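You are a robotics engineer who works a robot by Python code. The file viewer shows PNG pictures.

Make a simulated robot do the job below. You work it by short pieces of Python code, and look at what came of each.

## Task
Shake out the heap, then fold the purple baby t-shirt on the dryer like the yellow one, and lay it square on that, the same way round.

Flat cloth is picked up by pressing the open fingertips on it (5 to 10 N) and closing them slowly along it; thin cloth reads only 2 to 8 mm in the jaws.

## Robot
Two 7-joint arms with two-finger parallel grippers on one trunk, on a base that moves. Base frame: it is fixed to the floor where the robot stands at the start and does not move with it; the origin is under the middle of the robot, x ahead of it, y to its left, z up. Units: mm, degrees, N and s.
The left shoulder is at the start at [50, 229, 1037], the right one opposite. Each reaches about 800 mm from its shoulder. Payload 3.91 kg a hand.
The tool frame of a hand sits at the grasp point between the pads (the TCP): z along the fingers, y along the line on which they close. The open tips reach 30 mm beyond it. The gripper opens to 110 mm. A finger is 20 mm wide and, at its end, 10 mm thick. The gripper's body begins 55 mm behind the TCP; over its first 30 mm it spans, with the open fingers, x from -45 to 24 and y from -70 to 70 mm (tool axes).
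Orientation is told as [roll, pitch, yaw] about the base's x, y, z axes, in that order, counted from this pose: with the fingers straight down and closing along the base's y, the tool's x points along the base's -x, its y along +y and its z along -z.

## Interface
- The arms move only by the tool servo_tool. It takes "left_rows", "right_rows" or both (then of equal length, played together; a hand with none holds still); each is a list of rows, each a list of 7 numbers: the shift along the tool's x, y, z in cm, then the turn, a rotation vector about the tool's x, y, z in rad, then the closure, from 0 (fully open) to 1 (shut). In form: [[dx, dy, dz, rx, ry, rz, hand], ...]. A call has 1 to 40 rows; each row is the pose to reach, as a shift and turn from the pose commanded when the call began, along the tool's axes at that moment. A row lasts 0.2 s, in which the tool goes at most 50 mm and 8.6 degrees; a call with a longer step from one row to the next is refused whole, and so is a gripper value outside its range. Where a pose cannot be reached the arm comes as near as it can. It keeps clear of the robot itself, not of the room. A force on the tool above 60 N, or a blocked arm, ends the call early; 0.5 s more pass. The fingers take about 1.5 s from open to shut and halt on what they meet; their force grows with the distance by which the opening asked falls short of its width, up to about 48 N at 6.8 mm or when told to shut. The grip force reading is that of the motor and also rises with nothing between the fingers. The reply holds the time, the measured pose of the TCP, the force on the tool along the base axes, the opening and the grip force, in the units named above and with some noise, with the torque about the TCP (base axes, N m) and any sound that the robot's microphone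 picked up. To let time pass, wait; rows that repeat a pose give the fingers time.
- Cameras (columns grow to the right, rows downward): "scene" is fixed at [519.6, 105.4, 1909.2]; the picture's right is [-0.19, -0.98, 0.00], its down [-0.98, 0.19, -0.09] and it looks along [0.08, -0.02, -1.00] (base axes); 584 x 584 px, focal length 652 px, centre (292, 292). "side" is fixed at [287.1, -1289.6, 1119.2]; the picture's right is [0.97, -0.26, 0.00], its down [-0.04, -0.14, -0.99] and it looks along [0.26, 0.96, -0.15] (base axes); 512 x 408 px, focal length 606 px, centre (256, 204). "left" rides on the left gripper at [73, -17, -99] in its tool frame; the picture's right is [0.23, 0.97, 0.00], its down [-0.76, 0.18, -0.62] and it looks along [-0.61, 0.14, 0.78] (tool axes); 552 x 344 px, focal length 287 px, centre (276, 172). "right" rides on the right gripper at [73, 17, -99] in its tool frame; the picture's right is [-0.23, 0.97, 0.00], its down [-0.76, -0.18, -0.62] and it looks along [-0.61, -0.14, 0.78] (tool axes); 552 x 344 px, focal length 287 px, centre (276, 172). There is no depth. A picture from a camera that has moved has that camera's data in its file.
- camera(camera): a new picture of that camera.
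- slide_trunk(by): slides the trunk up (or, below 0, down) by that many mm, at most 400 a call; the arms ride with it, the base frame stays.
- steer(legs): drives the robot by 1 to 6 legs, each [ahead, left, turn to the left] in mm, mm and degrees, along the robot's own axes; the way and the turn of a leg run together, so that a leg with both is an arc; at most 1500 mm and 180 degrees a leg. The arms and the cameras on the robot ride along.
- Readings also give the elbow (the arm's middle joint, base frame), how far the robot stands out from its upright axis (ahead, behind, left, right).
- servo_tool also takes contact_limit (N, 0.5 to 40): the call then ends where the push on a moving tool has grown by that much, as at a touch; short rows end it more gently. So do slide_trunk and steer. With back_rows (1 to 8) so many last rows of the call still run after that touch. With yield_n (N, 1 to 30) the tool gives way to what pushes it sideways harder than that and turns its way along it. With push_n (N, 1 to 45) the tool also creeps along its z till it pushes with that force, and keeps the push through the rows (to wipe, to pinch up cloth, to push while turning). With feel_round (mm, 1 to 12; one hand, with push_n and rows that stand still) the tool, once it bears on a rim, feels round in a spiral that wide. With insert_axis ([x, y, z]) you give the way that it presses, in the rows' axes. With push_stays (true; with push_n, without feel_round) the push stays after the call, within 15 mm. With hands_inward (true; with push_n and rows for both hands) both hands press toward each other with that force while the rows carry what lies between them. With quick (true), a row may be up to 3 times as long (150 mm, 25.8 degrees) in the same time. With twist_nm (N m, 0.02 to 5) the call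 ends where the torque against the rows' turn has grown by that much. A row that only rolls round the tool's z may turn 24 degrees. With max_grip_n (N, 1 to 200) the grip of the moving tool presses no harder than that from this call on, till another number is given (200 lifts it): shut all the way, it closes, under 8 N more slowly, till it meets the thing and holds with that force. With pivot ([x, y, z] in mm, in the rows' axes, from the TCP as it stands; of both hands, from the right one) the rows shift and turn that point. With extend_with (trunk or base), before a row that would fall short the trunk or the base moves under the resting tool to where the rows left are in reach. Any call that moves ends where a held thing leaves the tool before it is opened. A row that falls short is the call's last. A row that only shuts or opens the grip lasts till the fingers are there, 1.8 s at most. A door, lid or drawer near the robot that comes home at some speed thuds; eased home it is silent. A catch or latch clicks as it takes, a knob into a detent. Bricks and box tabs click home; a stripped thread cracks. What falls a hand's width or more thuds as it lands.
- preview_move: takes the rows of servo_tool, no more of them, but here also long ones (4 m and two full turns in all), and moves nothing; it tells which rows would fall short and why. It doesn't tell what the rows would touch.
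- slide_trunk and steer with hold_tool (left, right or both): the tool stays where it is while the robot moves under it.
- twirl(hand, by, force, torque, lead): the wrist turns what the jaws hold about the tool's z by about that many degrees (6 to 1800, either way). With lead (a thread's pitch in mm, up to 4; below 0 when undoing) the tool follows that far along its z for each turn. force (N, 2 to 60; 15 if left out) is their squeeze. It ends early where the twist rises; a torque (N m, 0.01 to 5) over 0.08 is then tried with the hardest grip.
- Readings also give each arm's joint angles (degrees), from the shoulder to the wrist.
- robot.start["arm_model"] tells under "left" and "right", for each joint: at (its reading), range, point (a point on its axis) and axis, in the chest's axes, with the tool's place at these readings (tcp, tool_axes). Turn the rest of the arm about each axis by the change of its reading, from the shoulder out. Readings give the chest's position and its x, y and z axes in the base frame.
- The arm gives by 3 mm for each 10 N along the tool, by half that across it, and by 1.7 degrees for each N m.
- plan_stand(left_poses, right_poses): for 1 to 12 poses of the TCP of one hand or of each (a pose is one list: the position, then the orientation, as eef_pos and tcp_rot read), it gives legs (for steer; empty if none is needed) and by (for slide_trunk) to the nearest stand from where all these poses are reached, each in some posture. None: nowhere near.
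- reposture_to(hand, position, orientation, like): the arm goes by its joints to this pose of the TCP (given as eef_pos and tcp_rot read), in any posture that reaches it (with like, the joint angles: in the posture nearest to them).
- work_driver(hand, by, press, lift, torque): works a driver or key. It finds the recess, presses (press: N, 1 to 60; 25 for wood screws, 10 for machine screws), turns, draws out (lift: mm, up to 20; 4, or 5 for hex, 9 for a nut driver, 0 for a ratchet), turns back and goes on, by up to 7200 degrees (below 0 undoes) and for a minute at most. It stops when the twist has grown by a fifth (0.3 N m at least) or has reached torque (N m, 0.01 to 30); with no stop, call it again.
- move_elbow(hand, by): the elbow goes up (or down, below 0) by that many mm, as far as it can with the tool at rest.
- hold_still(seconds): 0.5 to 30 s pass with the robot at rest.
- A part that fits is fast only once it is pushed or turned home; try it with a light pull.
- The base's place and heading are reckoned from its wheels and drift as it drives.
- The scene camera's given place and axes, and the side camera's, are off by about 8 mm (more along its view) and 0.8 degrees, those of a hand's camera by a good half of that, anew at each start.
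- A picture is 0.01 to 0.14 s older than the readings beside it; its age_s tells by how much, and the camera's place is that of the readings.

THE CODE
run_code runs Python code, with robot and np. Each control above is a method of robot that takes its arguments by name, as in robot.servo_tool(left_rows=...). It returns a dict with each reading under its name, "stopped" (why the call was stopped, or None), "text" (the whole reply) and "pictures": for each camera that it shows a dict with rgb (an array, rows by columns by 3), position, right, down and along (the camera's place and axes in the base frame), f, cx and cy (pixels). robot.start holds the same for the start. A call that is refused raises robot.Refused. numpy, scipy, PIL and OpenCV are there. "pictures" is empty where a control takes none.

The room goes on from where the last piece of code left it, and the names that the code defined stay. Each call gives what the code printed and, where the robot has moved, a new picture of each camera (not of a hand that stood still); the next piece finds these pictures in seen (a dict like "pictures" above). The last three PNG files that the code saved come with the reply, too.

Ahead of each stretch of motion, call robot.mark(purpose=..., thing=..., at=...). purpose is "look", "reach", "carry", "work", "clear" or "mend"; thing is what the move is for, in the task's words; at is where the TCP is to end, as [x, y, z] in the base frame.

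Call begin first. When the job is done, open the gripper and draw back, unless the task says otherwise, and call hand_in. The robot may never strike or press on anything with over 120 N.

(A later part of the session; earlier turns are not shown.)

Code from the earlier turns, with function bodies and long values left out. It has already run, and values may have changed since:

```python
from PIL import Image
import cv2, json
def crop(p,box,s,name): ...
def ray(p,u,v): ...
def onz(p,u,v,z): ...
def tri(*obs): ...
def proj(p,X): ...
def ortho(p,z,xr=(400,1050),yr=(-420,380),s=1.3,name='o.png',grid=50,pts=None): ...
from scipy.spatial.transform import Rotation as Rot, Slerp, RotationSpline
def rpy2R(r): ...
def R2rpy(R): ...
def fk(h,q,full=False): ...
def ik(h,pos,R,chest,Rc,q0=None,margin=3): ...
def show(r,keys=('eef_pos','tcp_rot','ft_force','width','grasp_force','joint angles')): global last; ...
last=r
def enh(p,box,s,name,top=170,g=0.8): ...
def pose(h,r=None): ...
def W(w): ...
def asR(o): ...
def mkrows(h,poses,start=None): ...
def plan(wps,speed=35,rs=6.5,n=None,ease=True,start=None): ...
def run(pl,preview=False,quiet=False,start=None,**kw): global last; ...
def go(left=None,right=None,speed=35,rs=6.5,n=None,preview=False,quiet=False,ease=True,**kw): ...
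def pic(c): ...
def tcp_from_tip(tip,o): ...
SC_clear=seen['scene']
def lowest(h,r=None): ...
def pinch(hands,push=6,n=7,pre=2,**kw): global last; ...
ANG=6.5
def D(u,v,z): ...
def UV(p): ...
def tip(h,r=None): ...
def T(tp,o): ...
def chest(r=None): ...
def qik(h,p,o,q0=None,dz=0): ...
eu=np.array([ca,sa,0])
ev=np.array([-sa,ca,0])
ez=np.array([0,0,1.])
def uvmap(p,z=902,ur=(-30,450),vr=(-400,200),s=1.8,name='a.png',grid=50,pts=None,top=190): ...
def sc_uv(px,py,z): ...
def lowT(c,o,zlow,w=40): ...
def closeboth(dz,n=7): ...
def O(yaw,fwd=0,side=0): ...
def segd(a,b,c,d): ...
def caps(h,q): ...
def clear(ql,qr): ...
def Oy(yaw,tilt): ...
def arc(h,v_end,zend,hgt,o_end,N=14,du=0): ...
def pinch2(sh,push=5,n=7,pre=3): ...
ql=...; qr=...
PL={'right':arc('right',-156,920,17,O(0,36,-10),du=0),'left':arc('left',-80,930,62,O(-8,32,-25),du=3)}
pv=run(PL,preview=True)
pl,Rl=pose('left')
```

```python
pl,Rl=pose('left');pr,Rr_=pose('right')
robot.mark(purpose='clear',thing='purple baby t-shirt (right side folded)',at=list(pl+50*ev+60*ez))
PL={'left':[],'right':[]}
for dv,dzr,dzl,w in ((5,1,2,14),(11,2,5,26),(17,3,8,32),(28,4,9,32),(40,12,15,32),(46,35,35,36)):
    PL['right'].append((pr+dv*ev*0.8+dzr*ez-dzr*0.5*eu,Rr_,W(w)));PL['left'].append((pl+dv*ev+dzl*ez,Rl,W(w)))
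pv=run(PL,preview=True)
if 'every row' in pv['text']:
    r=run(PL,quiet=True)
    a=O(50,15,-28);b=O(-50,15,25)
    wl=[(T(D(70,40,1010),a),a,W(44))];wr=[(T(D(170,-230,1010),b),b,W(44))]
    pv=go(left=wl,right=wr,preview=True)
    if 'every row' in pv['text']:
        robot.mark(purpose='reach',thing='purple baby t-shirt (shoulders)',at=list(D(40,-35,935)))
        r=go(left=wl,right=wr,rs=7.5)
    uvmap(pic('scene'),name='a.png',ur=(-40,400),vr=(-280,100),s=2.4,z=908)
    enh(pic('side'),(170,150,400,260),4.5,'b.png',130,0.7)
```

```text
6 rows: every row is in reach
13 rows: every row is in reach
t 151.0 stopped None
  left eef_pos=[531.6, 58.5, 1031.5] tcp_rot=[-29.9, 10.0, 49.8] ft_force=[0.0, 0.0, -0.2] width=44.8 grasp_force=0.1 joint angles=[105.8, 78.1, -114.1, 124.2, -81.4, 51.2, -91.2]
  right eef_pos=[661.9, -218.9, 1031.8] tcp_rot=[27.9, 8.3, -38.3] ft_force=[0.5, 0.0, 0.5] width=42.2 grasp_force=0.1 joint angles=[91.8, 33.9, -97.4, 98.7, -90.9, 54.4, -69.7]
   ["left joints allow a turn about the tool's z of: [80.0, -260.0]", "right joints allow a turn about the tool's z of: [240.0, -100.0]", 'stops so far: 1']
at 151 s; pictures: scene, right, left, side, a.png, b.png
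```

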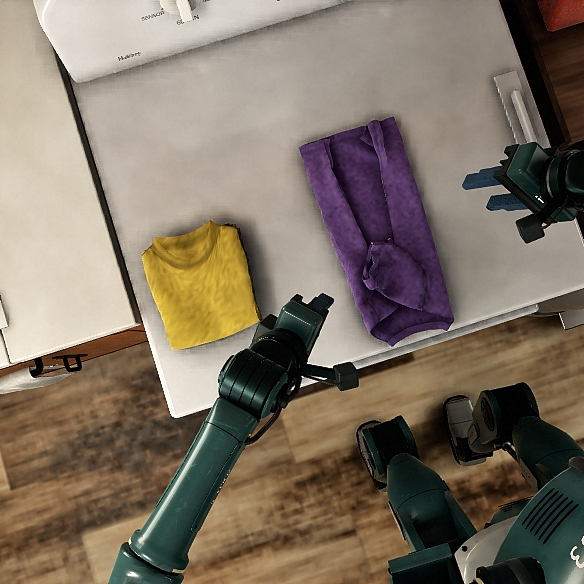

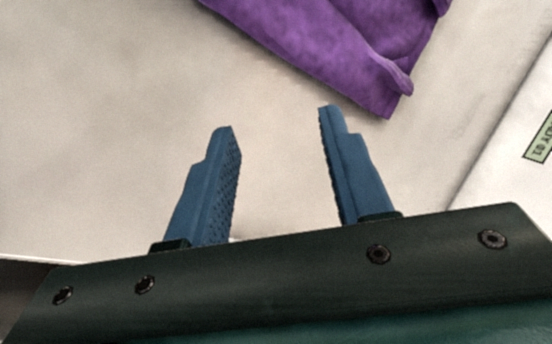

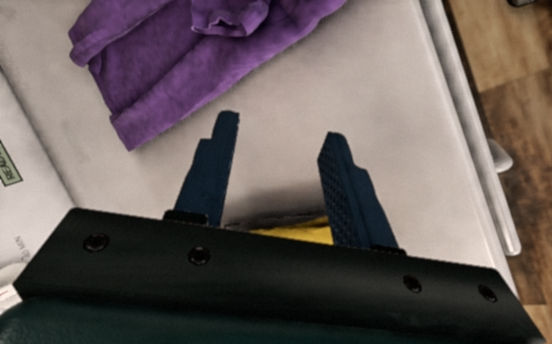

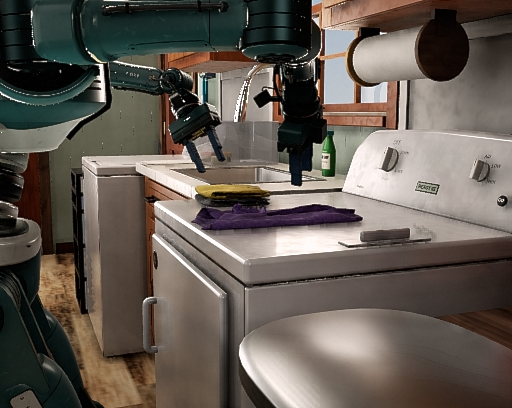

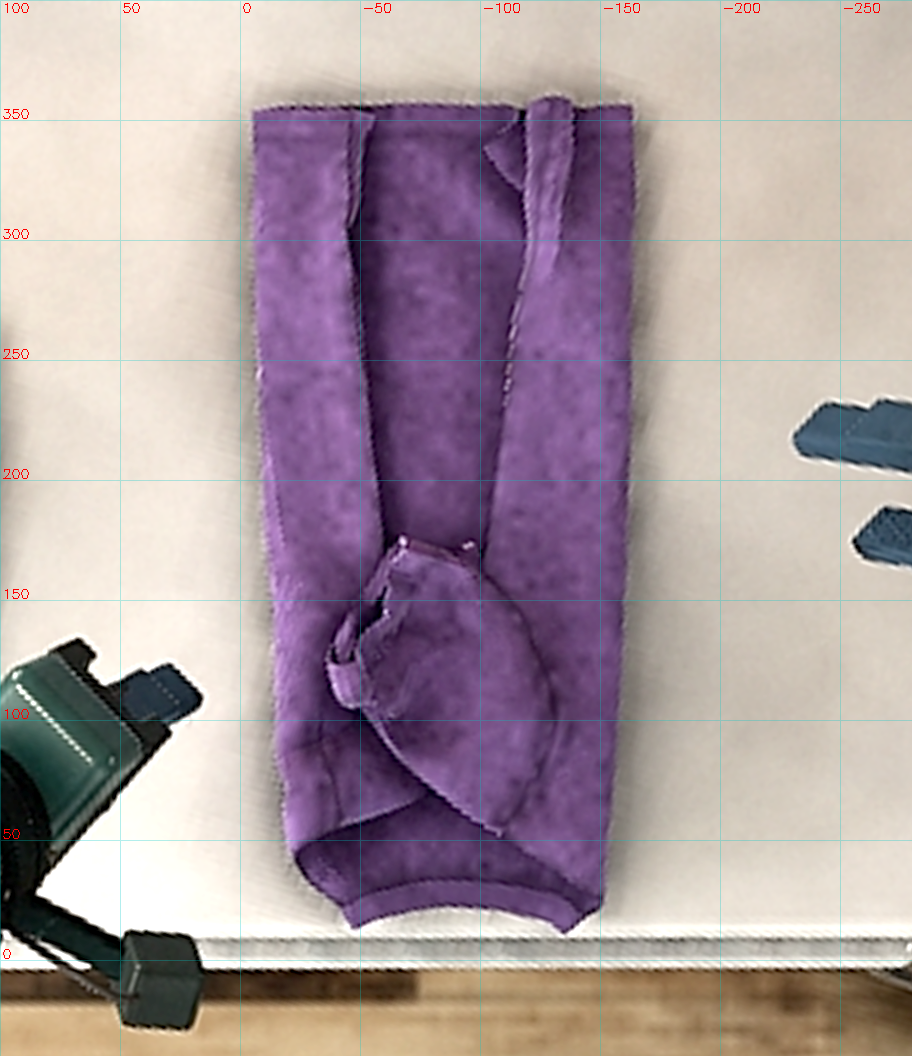

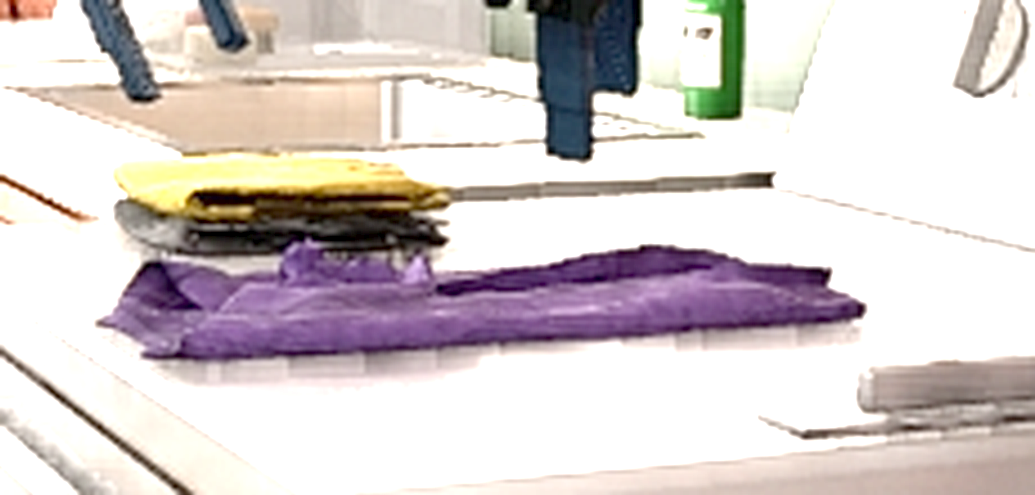

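```python
def Od(yaw,pitch,roll=0): return rpy2R([roll,pitch,yaw+ANG])
# roll sign so that the outer (far) finger is the lower one
for rl in (-8,8):
    a=Od(135,38,rl);print('L',rl,(a[:,1]@eu,a[:,1]@ev,a[2,1]))
    b=Od(-135,38,rl);print('R',rl,(b[:,1]@eu,b[:,1]@ev,b[2,1]))
a=Od(135,38,8);b=Od(-135,38,-8)
ql,e1=qik('left',lowT((338,-20),a,903),a);qr,e2=qik('right',lowT((338,-160),b,903),b);print(ql,e1,qr,e2,clear(ql,qr))
for u,z,yw,pt in ((250,1020,110,30),(180,1050,90,30),(100,1000,65,30),(50,930,45,30)):
    a=Rot.from_rotvec(-np.radians(20*(338-u)/288)*ev).as_matrix()@Od(yw,pt);b=Rot.from_rotvec(-np.radians(20*(338-u)/288)*ev).as_matrix()@Od(-yw,pt)
    ql,e1=qik('left',T(D(u,-33,z),a),a,ql);qr,e2=qik('right',T(D(u,-147,z),b),b,qr);print(u,ql,e1,qr,e2,clear(ql,qr))
uvmap(SC_clear,name='a.png',ur=(60,320),vr=(80,330),s=3.5,z=935,grid=20);
```

```text
L -8 (np.float64(-0.6396378709315504), np.float64(-0.7608126622677909), np.float64(-0.10966990016932561))
R -8 (np.float64(0.7608126622677911), np.float64(-0.6396378709315502), np.float64(-0.10966990016932554))
L 8 (np.float64(-0.7608126622677909), np.float64(-0.63963787093155), np.float64(0.10966990016932551))
R 8 (np.float64(0.6396378709315503), np.float64(-0.760812662267791), np.float64(0.10966990016932554))
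[  81.   30. -103.   49.  -52.   44.  -45.] 0.0 [ 75.  -0. -87.  30. -75.  46. -31.] 0.0 [(102, 'fing', 'fing'), (123, 'body', 'body')]
250 [  99.   44. -108.   84.  -67.   49.  -38.] 0.0 [ 89.  15. -93.  71. -85.  54. -19.] 0.0 [(71, 'fing', 'fing'), (75, 'cam', 'cam')]
180 [ 103.   52. -106.   98.  -67.   55.  -53.] 0.0 [ 92.  21. -91.  87. -83.  58. -31.] 0.0 [(56, 'cam', 'cam'), (66, 'fing', 'fing')]
100 [ 100.   57. -109.  111.  -73.   55.  -71.] 0.0 [ 89.  24. -95.  99. -86.  58. -47.] 0.0 [(50, 'cam', 'cam'), (74, 'fing', 'fing')]
50 [  95.   55. -115.  116.  -83.   53.  -82.] 0.0 [  85.   20. -102.  102.  -92.   58.  -60.] 0.0 [(39, 'cam', 'cam'), (52, 'body', 'body')]
at 151 s; pictures: a.png
```

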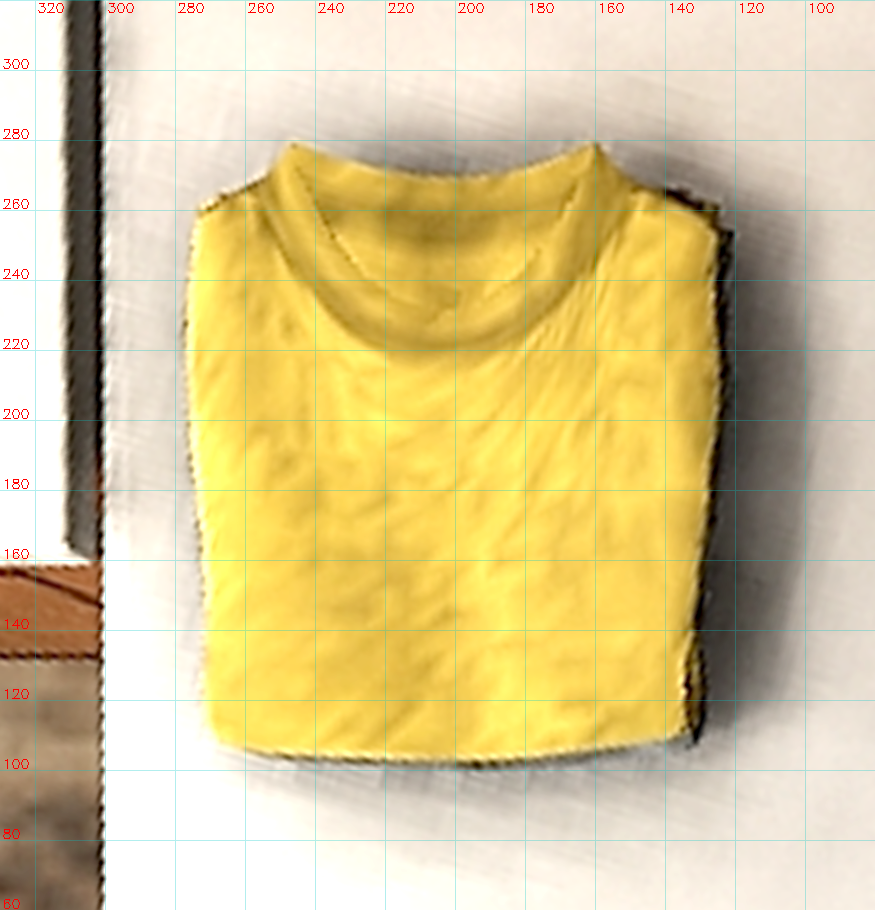

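```python
oa=Od(135,38,8);ob=Od(-135,38,-8)
wl=[(T(D(330,-12,952),oa),oa,W(38))];wr=[(T(D(330,-171,952),ob),ob,W(38))]
pv=go(left=wl,right=wr,preview=True,rs=7.5)
if 'every row' in pv['text']:
    robot.mark(purpose='reach',thing='purple baby t-shirt (hem corners)',at=list(lowT((338,-19),oa,902,38)))
    r=go(left=wl,right=wr,rs=7.5)
    uvmap(pic('left'),z=906,ur=(260,400),vr=(-100,50),s=4,name='a.png',grid=20)
    uvmap(pic('right'),z=906,ur=(260,400),vr=(-230,-80),s=4,name='b.png',grid=20)
```

```text
14 rows: every row is in reach
t 154.3 stopped None
  left eef_pos=[791.8, 37.8, 970.9] tcp_rot=[8.3, 38.1, 141.7] ft_force=[0.0, 0.0, 0.0] width=38.8 grasp_force=0.0 joint angles=[87.9, 33.8, -109.8, 56.2, -47.3, 43.0, -43.1]
  right eef_pos=[814.2, -146.9, 970.8] tcp_rot=[-8.2, 37.9, -128.5] ft_force=[0.9, -0.6, 0.4] width=39.2 grasp_force=0.0 joint angles=[78.9, 6.7, -89.7, 42.5, -76.7, 46.8, -22.6]
   ["left joints allow a turn about the tool's z of: [130.0, -230.0]", "right joints allow a turn about the tool's z of: [200.0, -150.0]", 'stops so far: 1']
at 154 s; pictures: scene, right, left, side, a.png, b.png
```

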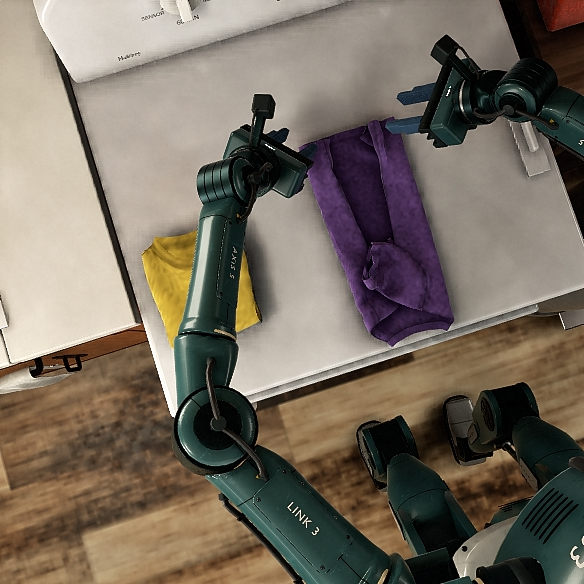

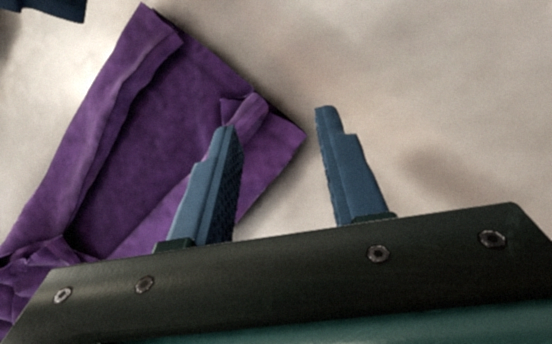

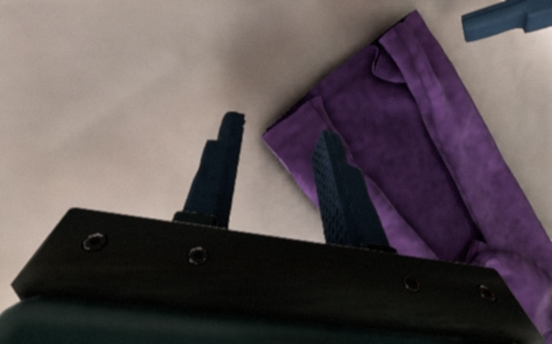

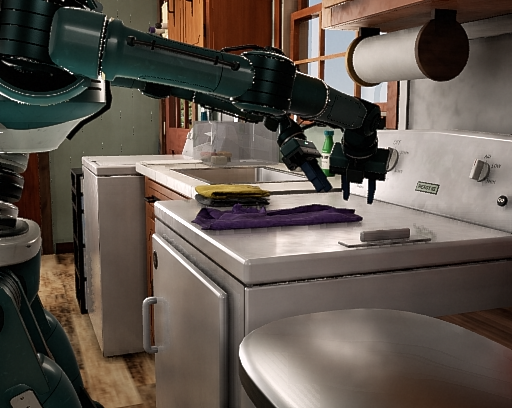

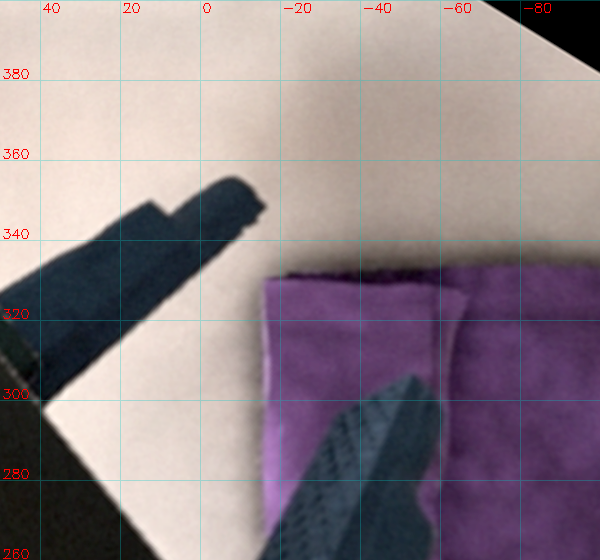

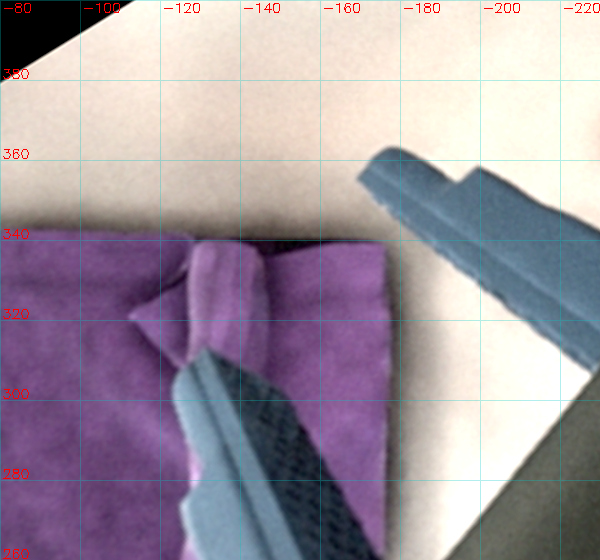

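```python
def overlay(p,box,s,name,r=None,off=np.zeros(3)):
    im=np.array(Image.fromarray(p['rgb']).crop(box).resize(((box[2]-box[0])*s,(box[3]-box[1])*s),Image.BICUBIC))
    im=((im/170).clip(0,1)**0.7*255).astype('u1')
    for h in ('left','right'):
        P_,R=pose(h,r);w=(r or last)[h+'_width']
        for sy in (-1,1):
            c=[(proj(p,P_+off+R@np.array([x,sy*w/2,z]))-box[:2])*s for x,z in ((-10,-20),(-10,30),(10,30),(10,-20))]
            if np.abs(c).max()<1e4: cv2.polylines(im,[np.int32(c)],False,(255,0,0),1)
    Image.fromarray(im).save(name)
s_=pic('scene')
overlay(s_,(250,70,450,180),6,'a.png',off=9*eu+7*ev)
overlay(pic('left'),(180,80,400,240),4,'b.png')
overlay(pic('right'),(180,70,400,230),4,'c.png')
```

```text
at 154 s; pictures: a.png, b.png, c.png
```

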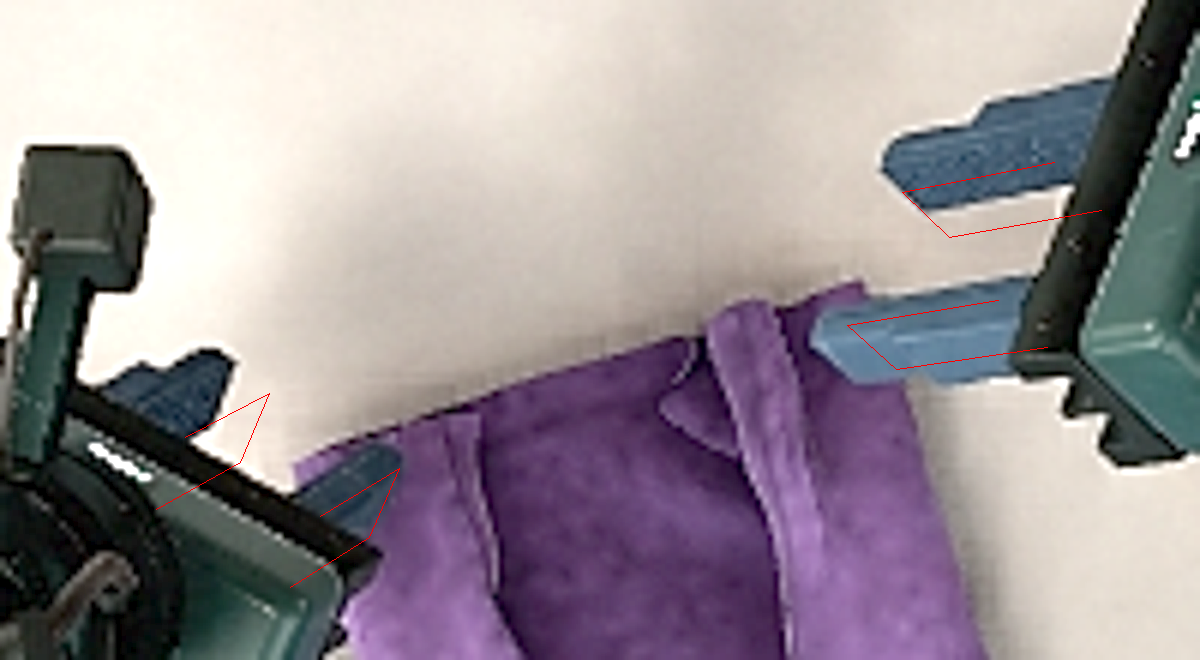

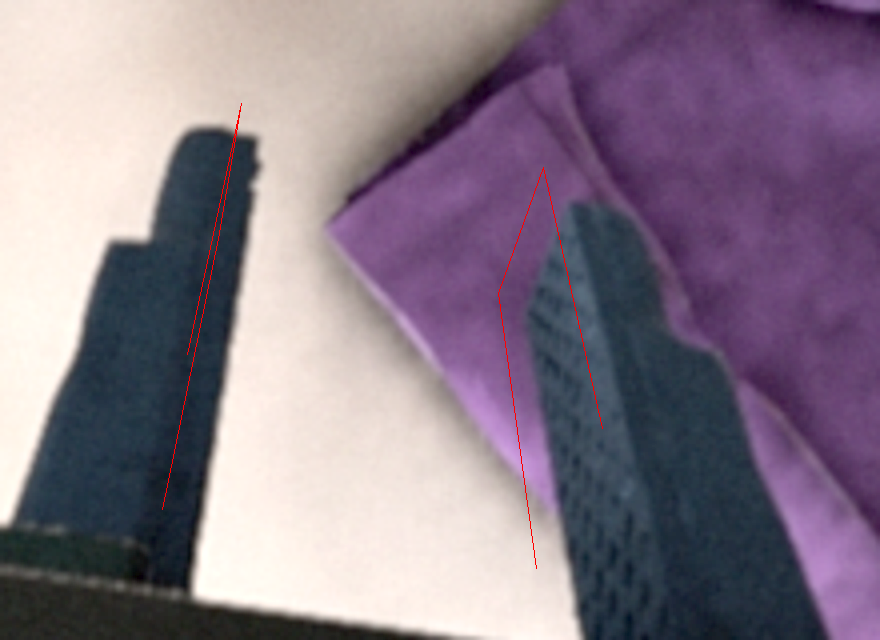

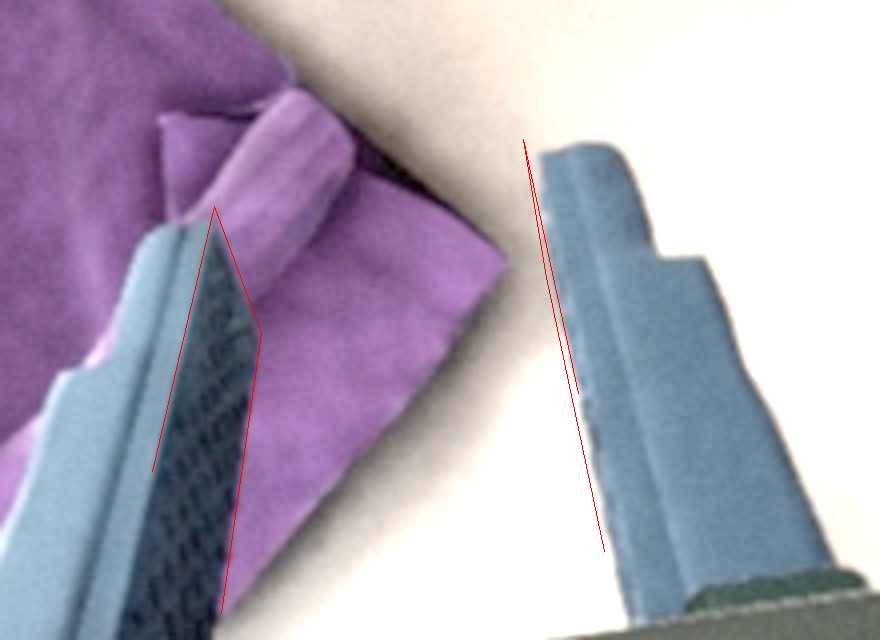

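```python
r=go(left=[(lowT((328,-28),oa,905,38),oa)],right=[(lowT((333,-165),ob,905,38),ob)],speed=18,quiet=True)
enh(pic('left'),(150,40,420,240),3,'b.png',130)
enh(pic('right'),(150,40,420,240),3,'c.png',170)
```

```text
at 156 s; pictures: scene, right, left, side, b.png, c.png
```

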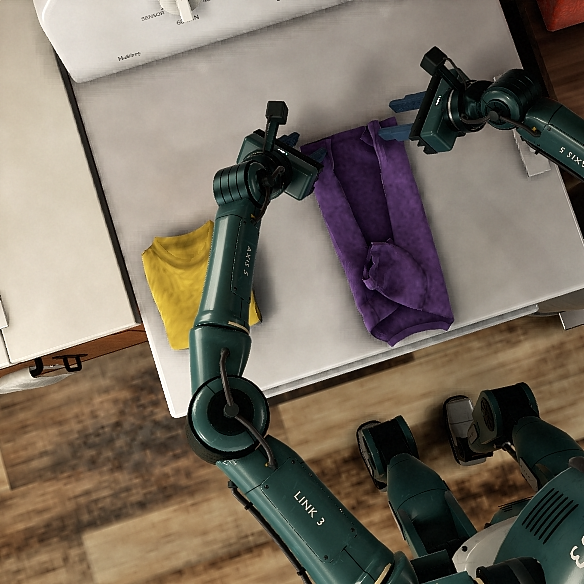

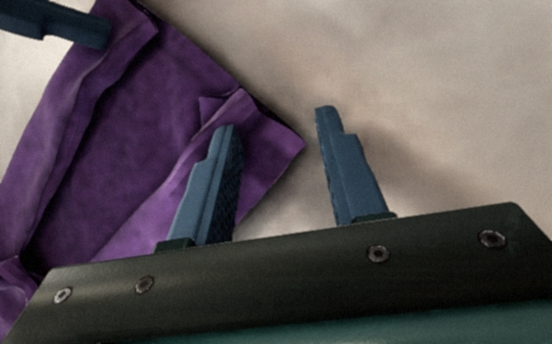

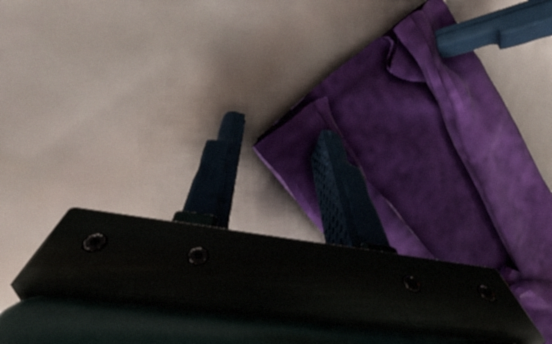

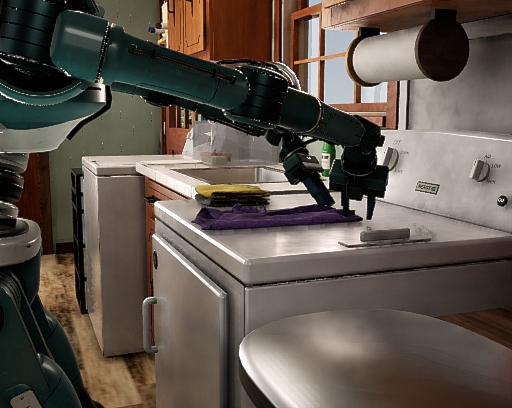

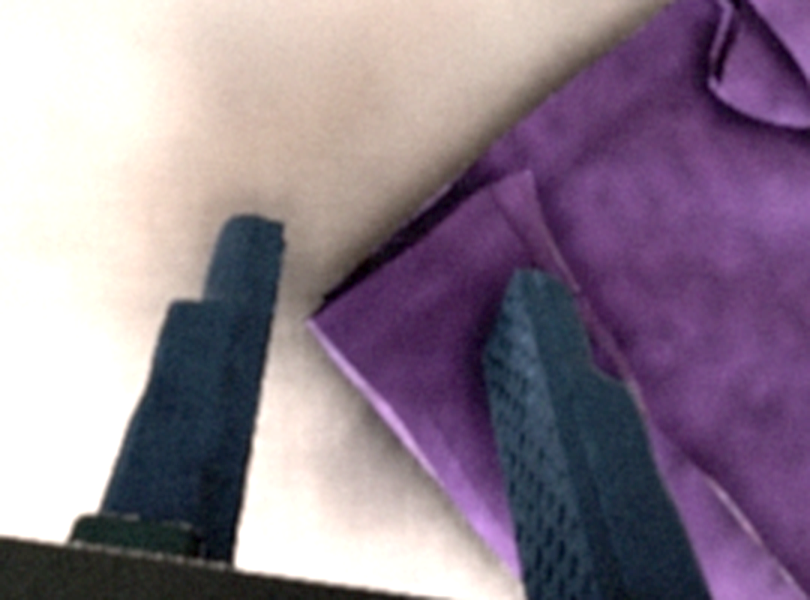

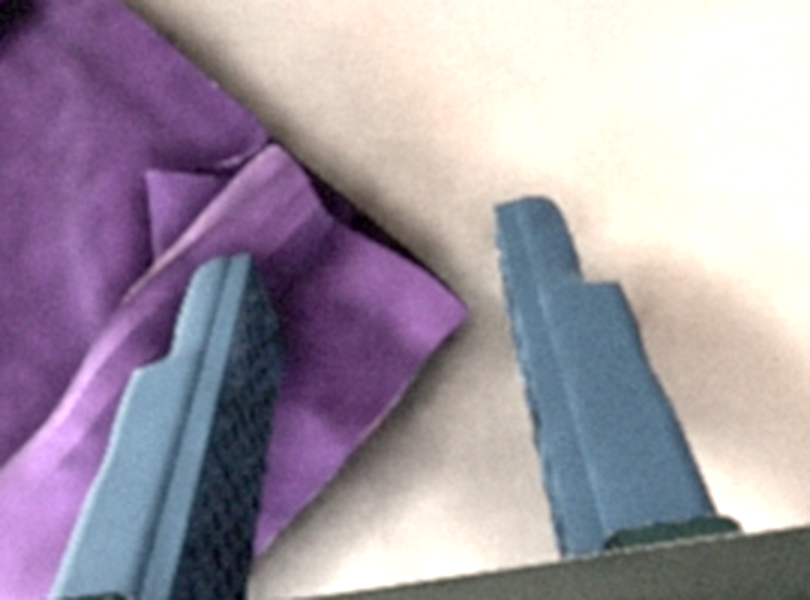

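```python
robot.mark(purpose='work',thing='purple baby t-shirt (pinch the hem corners)',at=list(lowT((320,-37),oa,901,5)))
r=pinch2({'left':14,'right':-14},push=5,pre=4)
print(lowest('left'),lowest('right'),UV(tip('left')),UV(tip('right')))
enh(pic('left'),(150,40,420,240),3,'b.png',130)
enh(pic('right'),(150,40,420,240),3,'c.png',170)
uvmap(pic('scene'),name='a.png',ur=(-40,400),vr=(-280,100),s=2.2,z=908);
```

```text
t 158.6 stopped None
  left eef_pos=[789.0, 4.5, 930.2] tcp_rot=[7.9, 38.3, 141.6] ft_force=[0.4, 0.9, 3.7] width=4.4 grasp_force=6.9 joint angles=[83.8, 30.2, -110.5, 56.2, -49.0, 37.0, -41.3]
  right eef_pos=[807.1, -126.0, 930.5] tcp_rot=[-7.8, 38.4, -128.6] ft_force=[0.6, -1.3, 3.6] width=2.6 grasp_force=48.3 joint angles=[74.8, 1.9, -89.9, 36.5, -77.2, 43.1, -25.1]
   ["left joints allow a turn about the tool's z of: [140.0, -240.0]", "right joints allow a turn about the tool's z of: [200.0, -140.0]", 'stops so far: 1']
899.5821520695999 900.0061017066835 [322.9 -44.6 910.8] [ 326.2 -149.7  911.1]
at 159 s; pictures: scene, right, left, side, b.png, c.png, a.png
```

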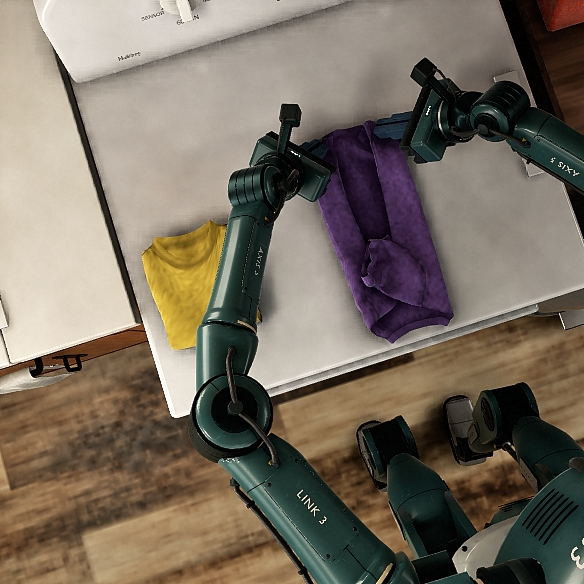

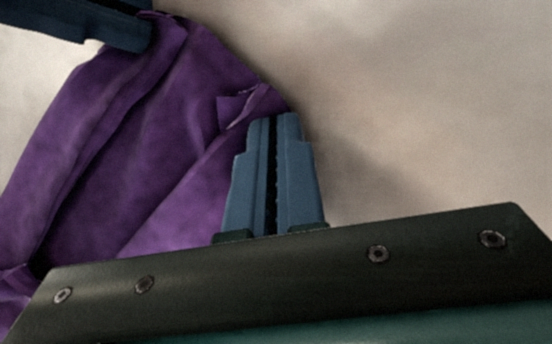

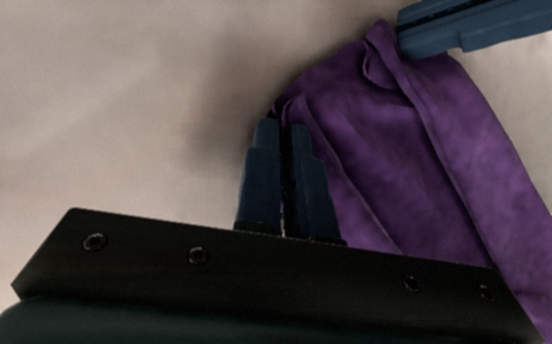

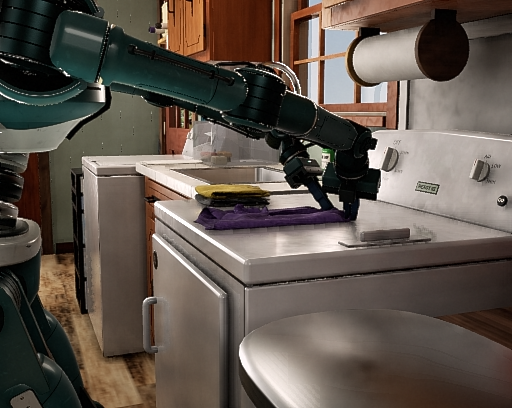

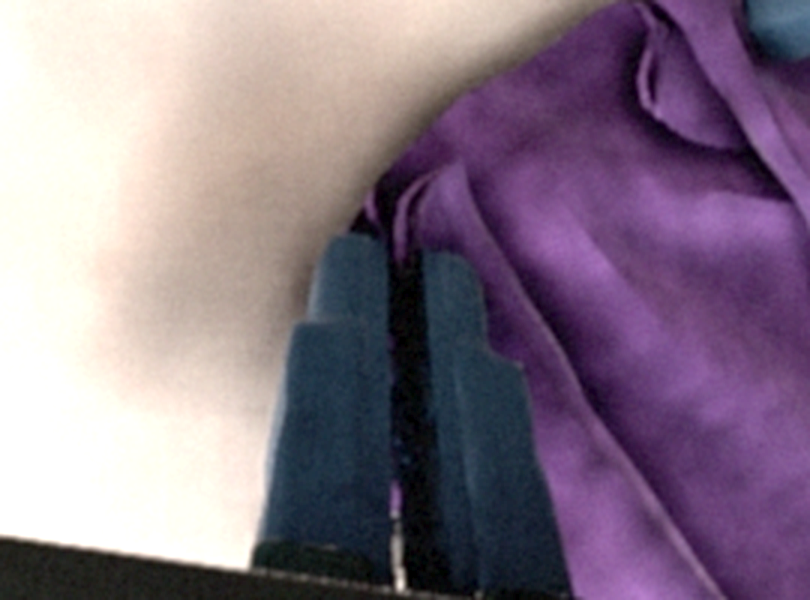

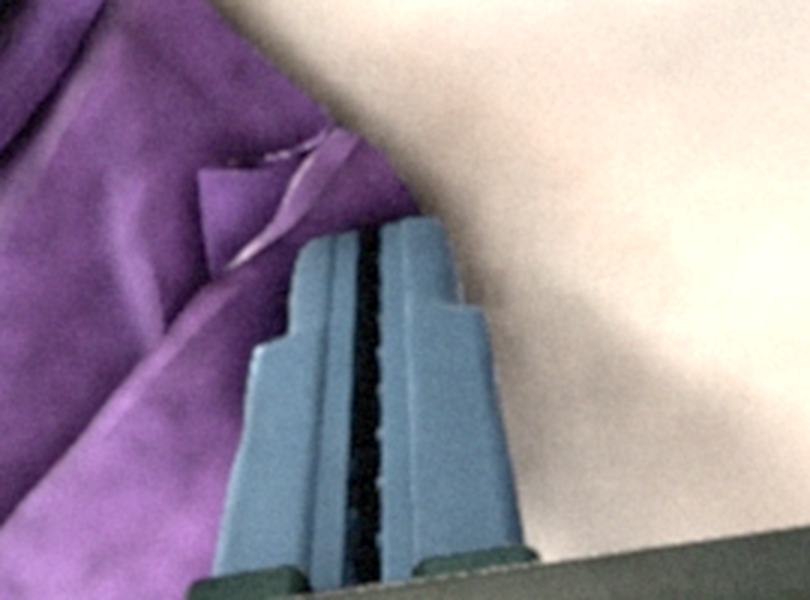

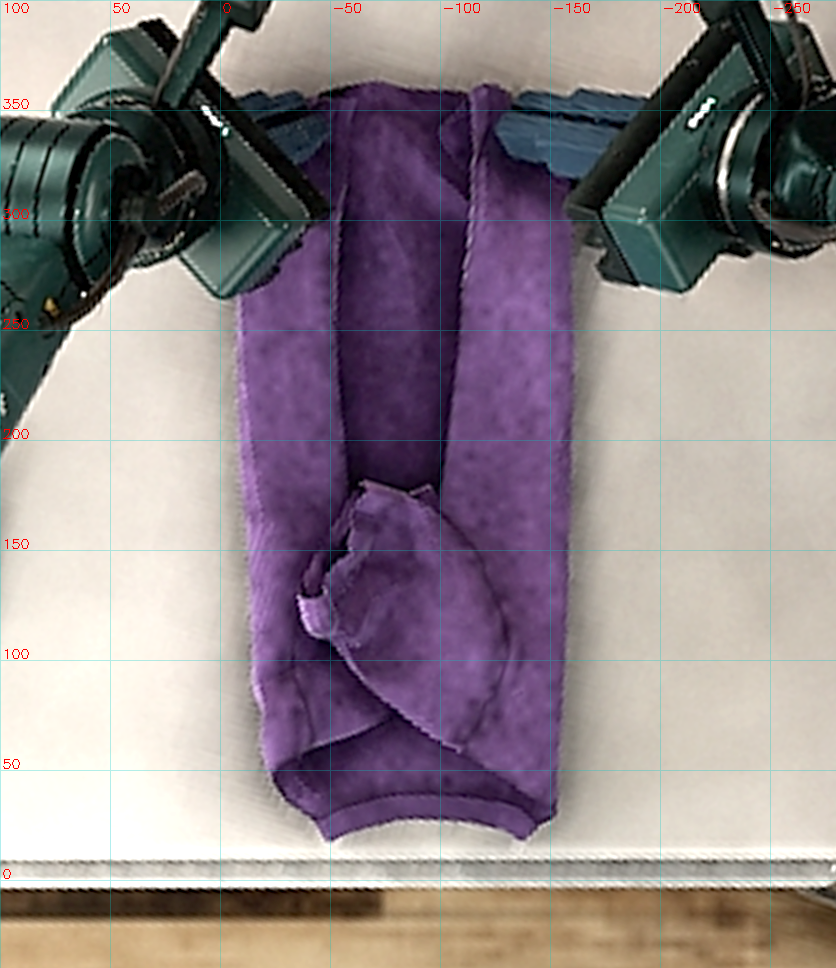

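```python
def fold_pose(s):
    th=np.pi*s
    u=53+(324.5-53)*(1+np.cos(th))/2;z=911+(938-911)*s+108*np.sin(th)
    yw=135-90*s;pt=38-8*min(1,s*3);rl=8*(1-min(1,s*3));F=Rot.from_rotvec(-np.radians(20*s)*ev).as_matrix()
    a=F@Od(yw,pt,rl);b=F@Od(-yw,pt,-rl);k=min(1,s*5)
    return (T(D(u-1.6*(1-s),-44.6+5*k+3*s,z),a),a,1.0),(T(D(u+1.6*(1-s),-149.7-4*k+3*s,z),b),b,1.0)
ss=[0.02,0.06,0.11,0.17,0.23,0.28,0.31]
PL={'left':[fold_pose(s)[0] for s in ss],'right':[fold_pose(s)[1] for s in ss]}
pv=run(PL,preview=True)
if 'every row' in pv['text']:
    robot.mark(purpose='work',thing='purple baby t-shirt (fold the hem up to the collar)',at=list(fold_pose(1)[0][0]))
    r=run(PL)
    enh(pic('side'),(170,100,400,260),4.5,'b.png',130,0.7)
```

```text
7 rows: every row is in reach
t 160.9 stopped None
  left eef_pos=[732.8, 2.4, 1027.7] tcp_rot=[-6.3, 31.8, 110.1] ft_force=[-0.3, 0.1, -0.2] width=4.4 grasp_force=6.4 joint angles=[99.3, 39.6, -112.6, 77.1, -59.2, 48.1, -47.8]
  right eef_pos=[751.1, -133.7, 1028.3] tcp_rot=[6.1, 32.0, -97.0] ft_force=[0.6, -0.3, 0.1] width=2.2 grasp_force=47.8 joint angles=[86.8, 12.5, -91.9, 62.8, -80.8, 55.3, -29.9]
   ["left joints allow a turn about the tool's z of: [130.0, -240.0]", "right joints allow a turn about the tool's z of: [230.0, -140.0]", 'stops so far: 1']
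at 161 s; pictures: scene, right, left, side, b.png
```

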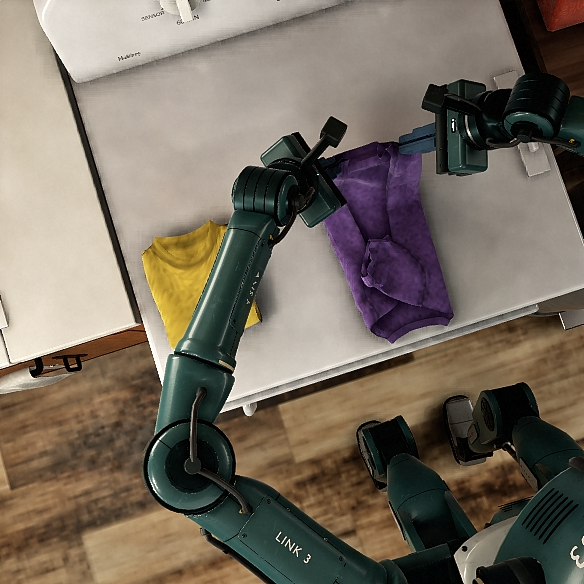

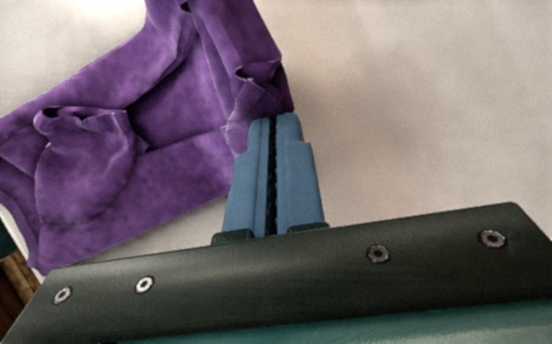

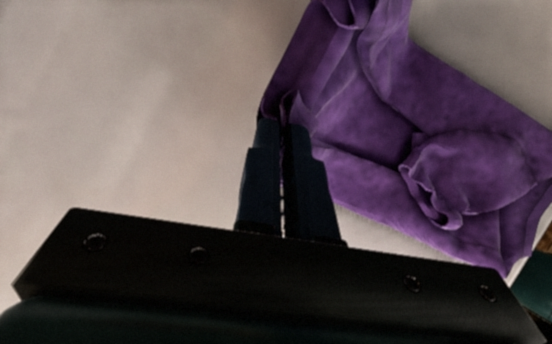

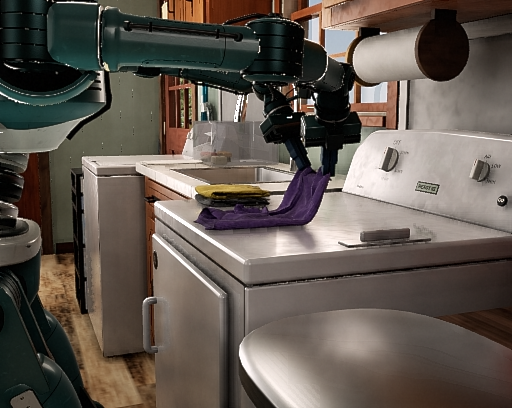

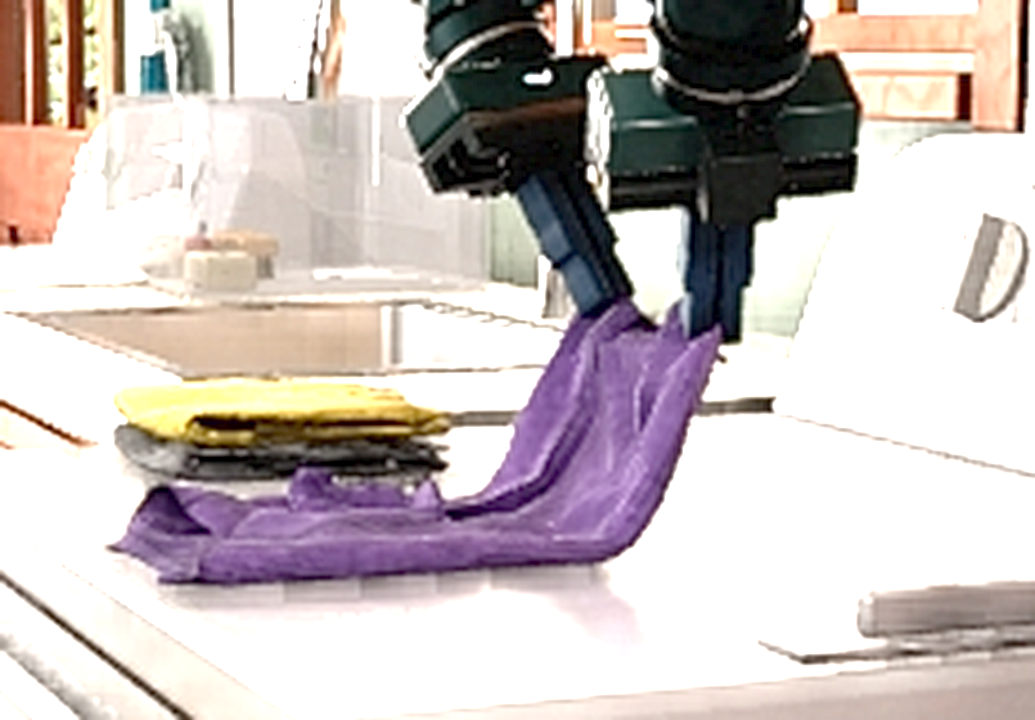

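```python
ss=[0.34,0.39,0.45,0.51,0.57,0.63,0.69,0.75,0.81,0.87,0.92,0.96,0.985,1.0]
PL={'left':[fold_pose(s)[0] for s in ss],'right':[fold_pose(s)[1] for s in ss]}
pv=run(PL,preview=True)
if 'every row' in pv['text']:
    r=run(PL)
    enh(pic('side'),(170,150,330,250),6.5,'b.png',130,0.7)
    uvmap(pic('scene'),name='a.png',ur=(-40,300),vr=(-250,70),s=3,z=915);
```

```text
14 rows: every row is in reach
t 164.4 stopped None
  left eef_pos=[529.7, -20.6, 961.0] tcp_rot=[-14.8, 15.5, 45.7] ft_force=[-0.1, 0.1, 0.1] width=4.4 grasp_force=6.0 joint angles=[100.7, 53.5, -120.4, 115.9, -79.1, 50.5, -83.2]
  right eef_pos=[544.7, -152.1, 961.1] tcp_rot=[14.2, 15.0, -33.0] ft_force=[0.2, -0.3, 0.3] width=2.2 grasp_force=48.0 joint angles=[85.6, 20.9, -100.9, 102.1, -90.4, 59.0, -60.6]
   ["left joints allow a turn about the tool's z of: [90.0, -260.0]", "right joints allow a turn about the tool's z of: [230.0, -110.0]", 'stops so far: 1']
at 165 s; pictures: scene, right, left, side, b.png, a.png
```

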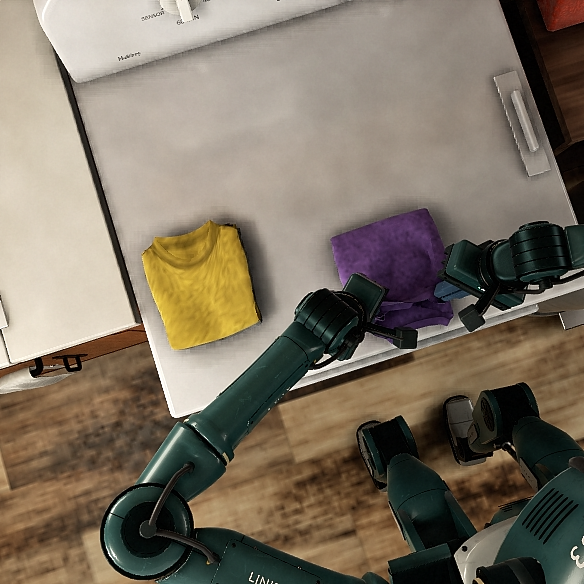

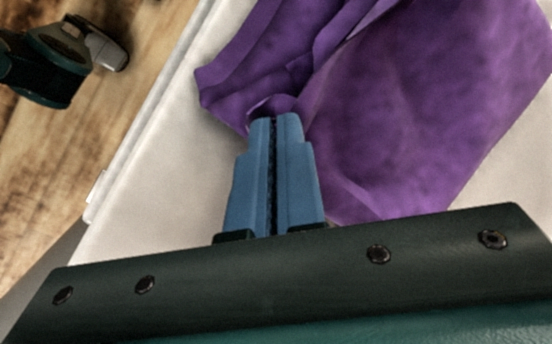

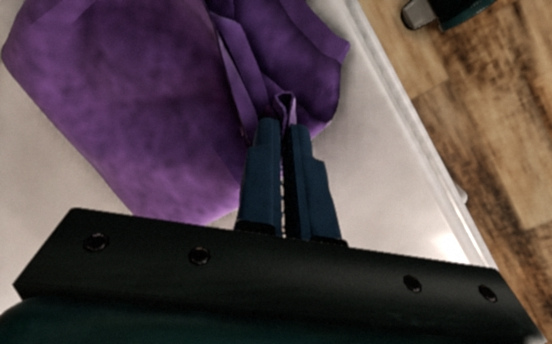

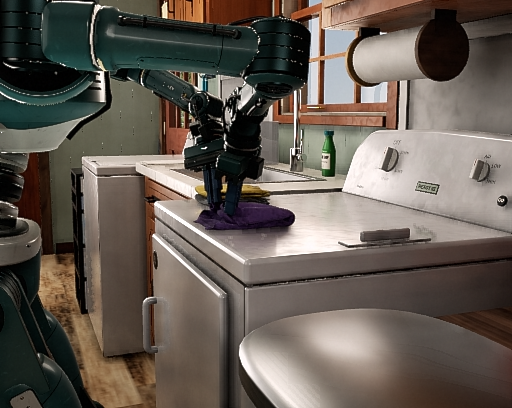

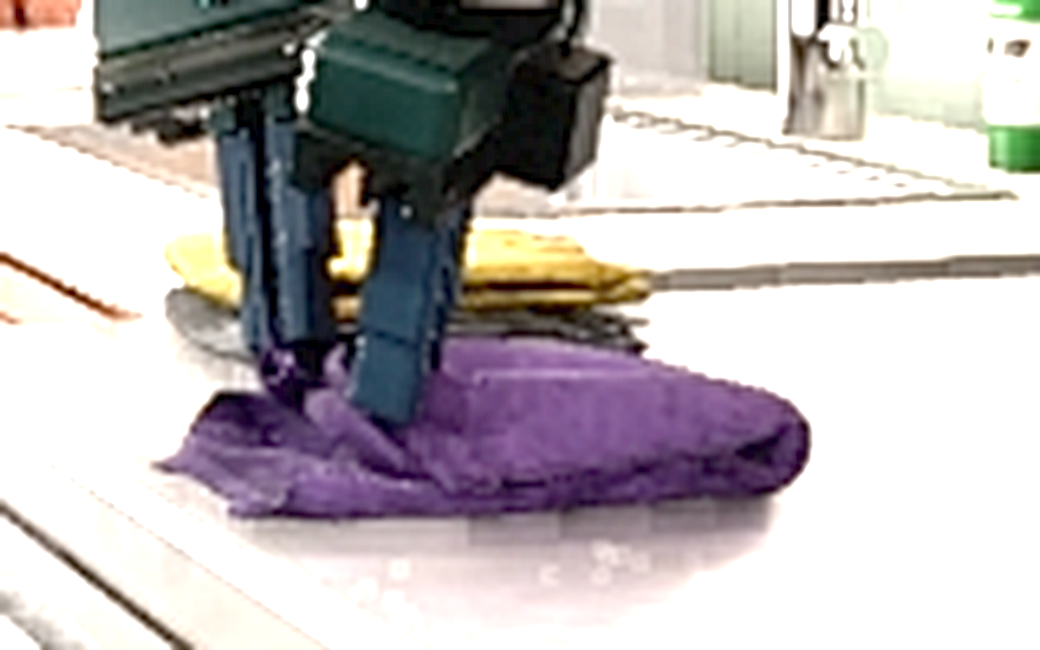

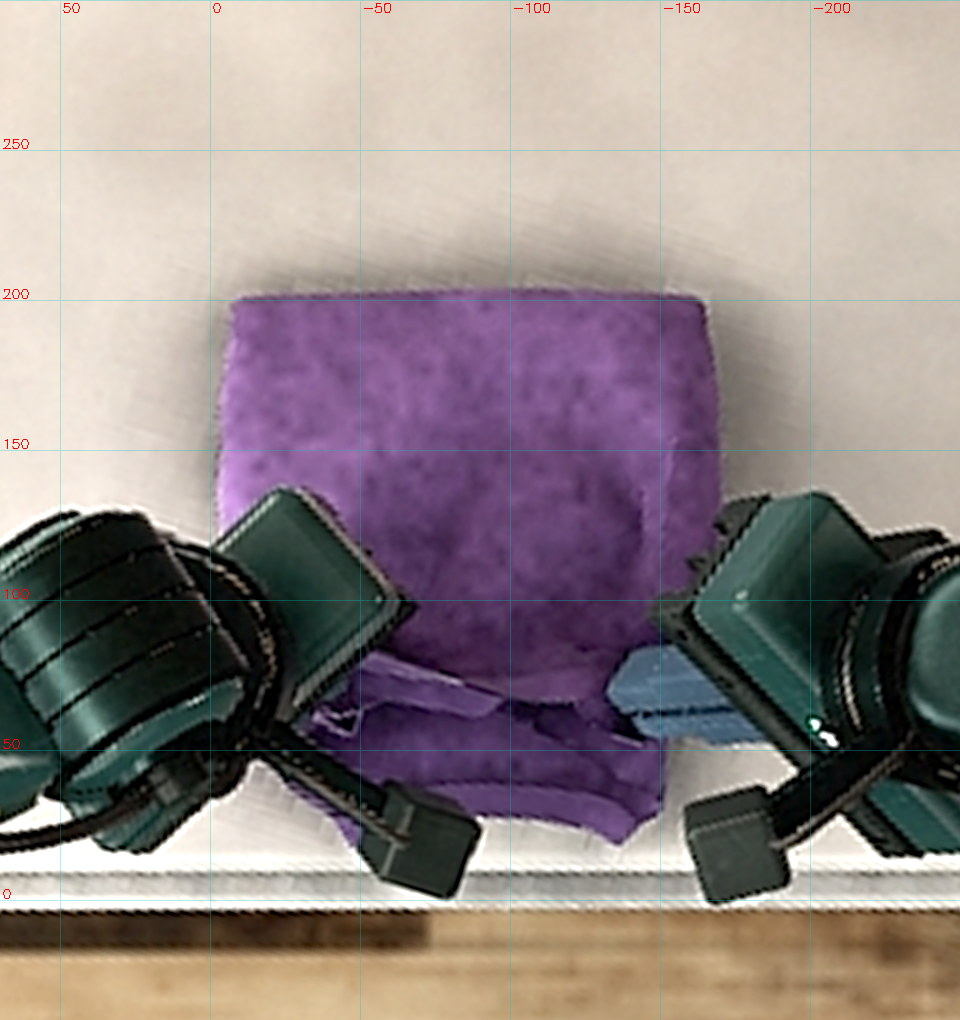

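```python
pl,Rl=pose('left');pr,Rr_=pose('right')
dl=(-eu+0.5*ev)/1.118;dr=(-eu-0.5*ev)/1.118
r=go(left=[(pl-13*eu-5*ez,None)],right=[(pr-13*eu-5*ez,None)],n=3,quiet=True)
pl,Rl=pose('left');pr,Rr_=pose('right')
robot.mark(purpose='clear',thing='purple baby t-shirt (hem laid on the shoulders)',at=list(pl+40*dl+50*ez))
PL={'left':[],'right':[]}
for d,dz,w in ((4,0,12),(10,0,24),(15,1,30),(26,1,30),(38,6,30),(44,28,32),(44,50,36)):
    PL['left'].append((pl+d*dl+dz*ez,Rl,W(w)));PL['right'].append((pr+d*dr+dz*ez,Rr_,W(w)))
pv=run(PL,preview=True)
if 'every row' in pv['text']:
    r=run(PL)
    enh(pic('side'),(170,150,330,250),6.5,'b.png',130,0.7)
    uvmap(pic('scene'),name='a.png',ur=(-40,300),vr=(-250,70),s=3,z=920);
```

```text
7 rows: every row is in reach
t 169.8 stopped None
  left eef_pos=[475.0, -7.6, 1006.4] tcp_rot=[-14.6, 15.0, 45.8] ft_force=[-0.1, 0.2, -0.1] width=35.6 grasp_force=0.0 joint angles=[109.3, 64.1, -120.9, 129.6, -79.8, 56.7, -78.6]
  right eef_pos=[494.6, -178.3, 1005.8] tcp_rot=[14.5, 14.9, -33.1] ft_force=[0.4, -0.3, 0.5] width=36.0 grasp_force=0.0 joint angles=[91.7, 26.9, -99.9, 117.4, -90.2, 60.7, -50.6]
   ["left joints allow a turn about the tool's z of: [90.0, -250.0]", "right joints allow a turn about the tool's z of: [220.0, -120.0]", 'stops so far: 1']
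at 170 s; pictures: scene, right, left, side, b.png, a.png
```

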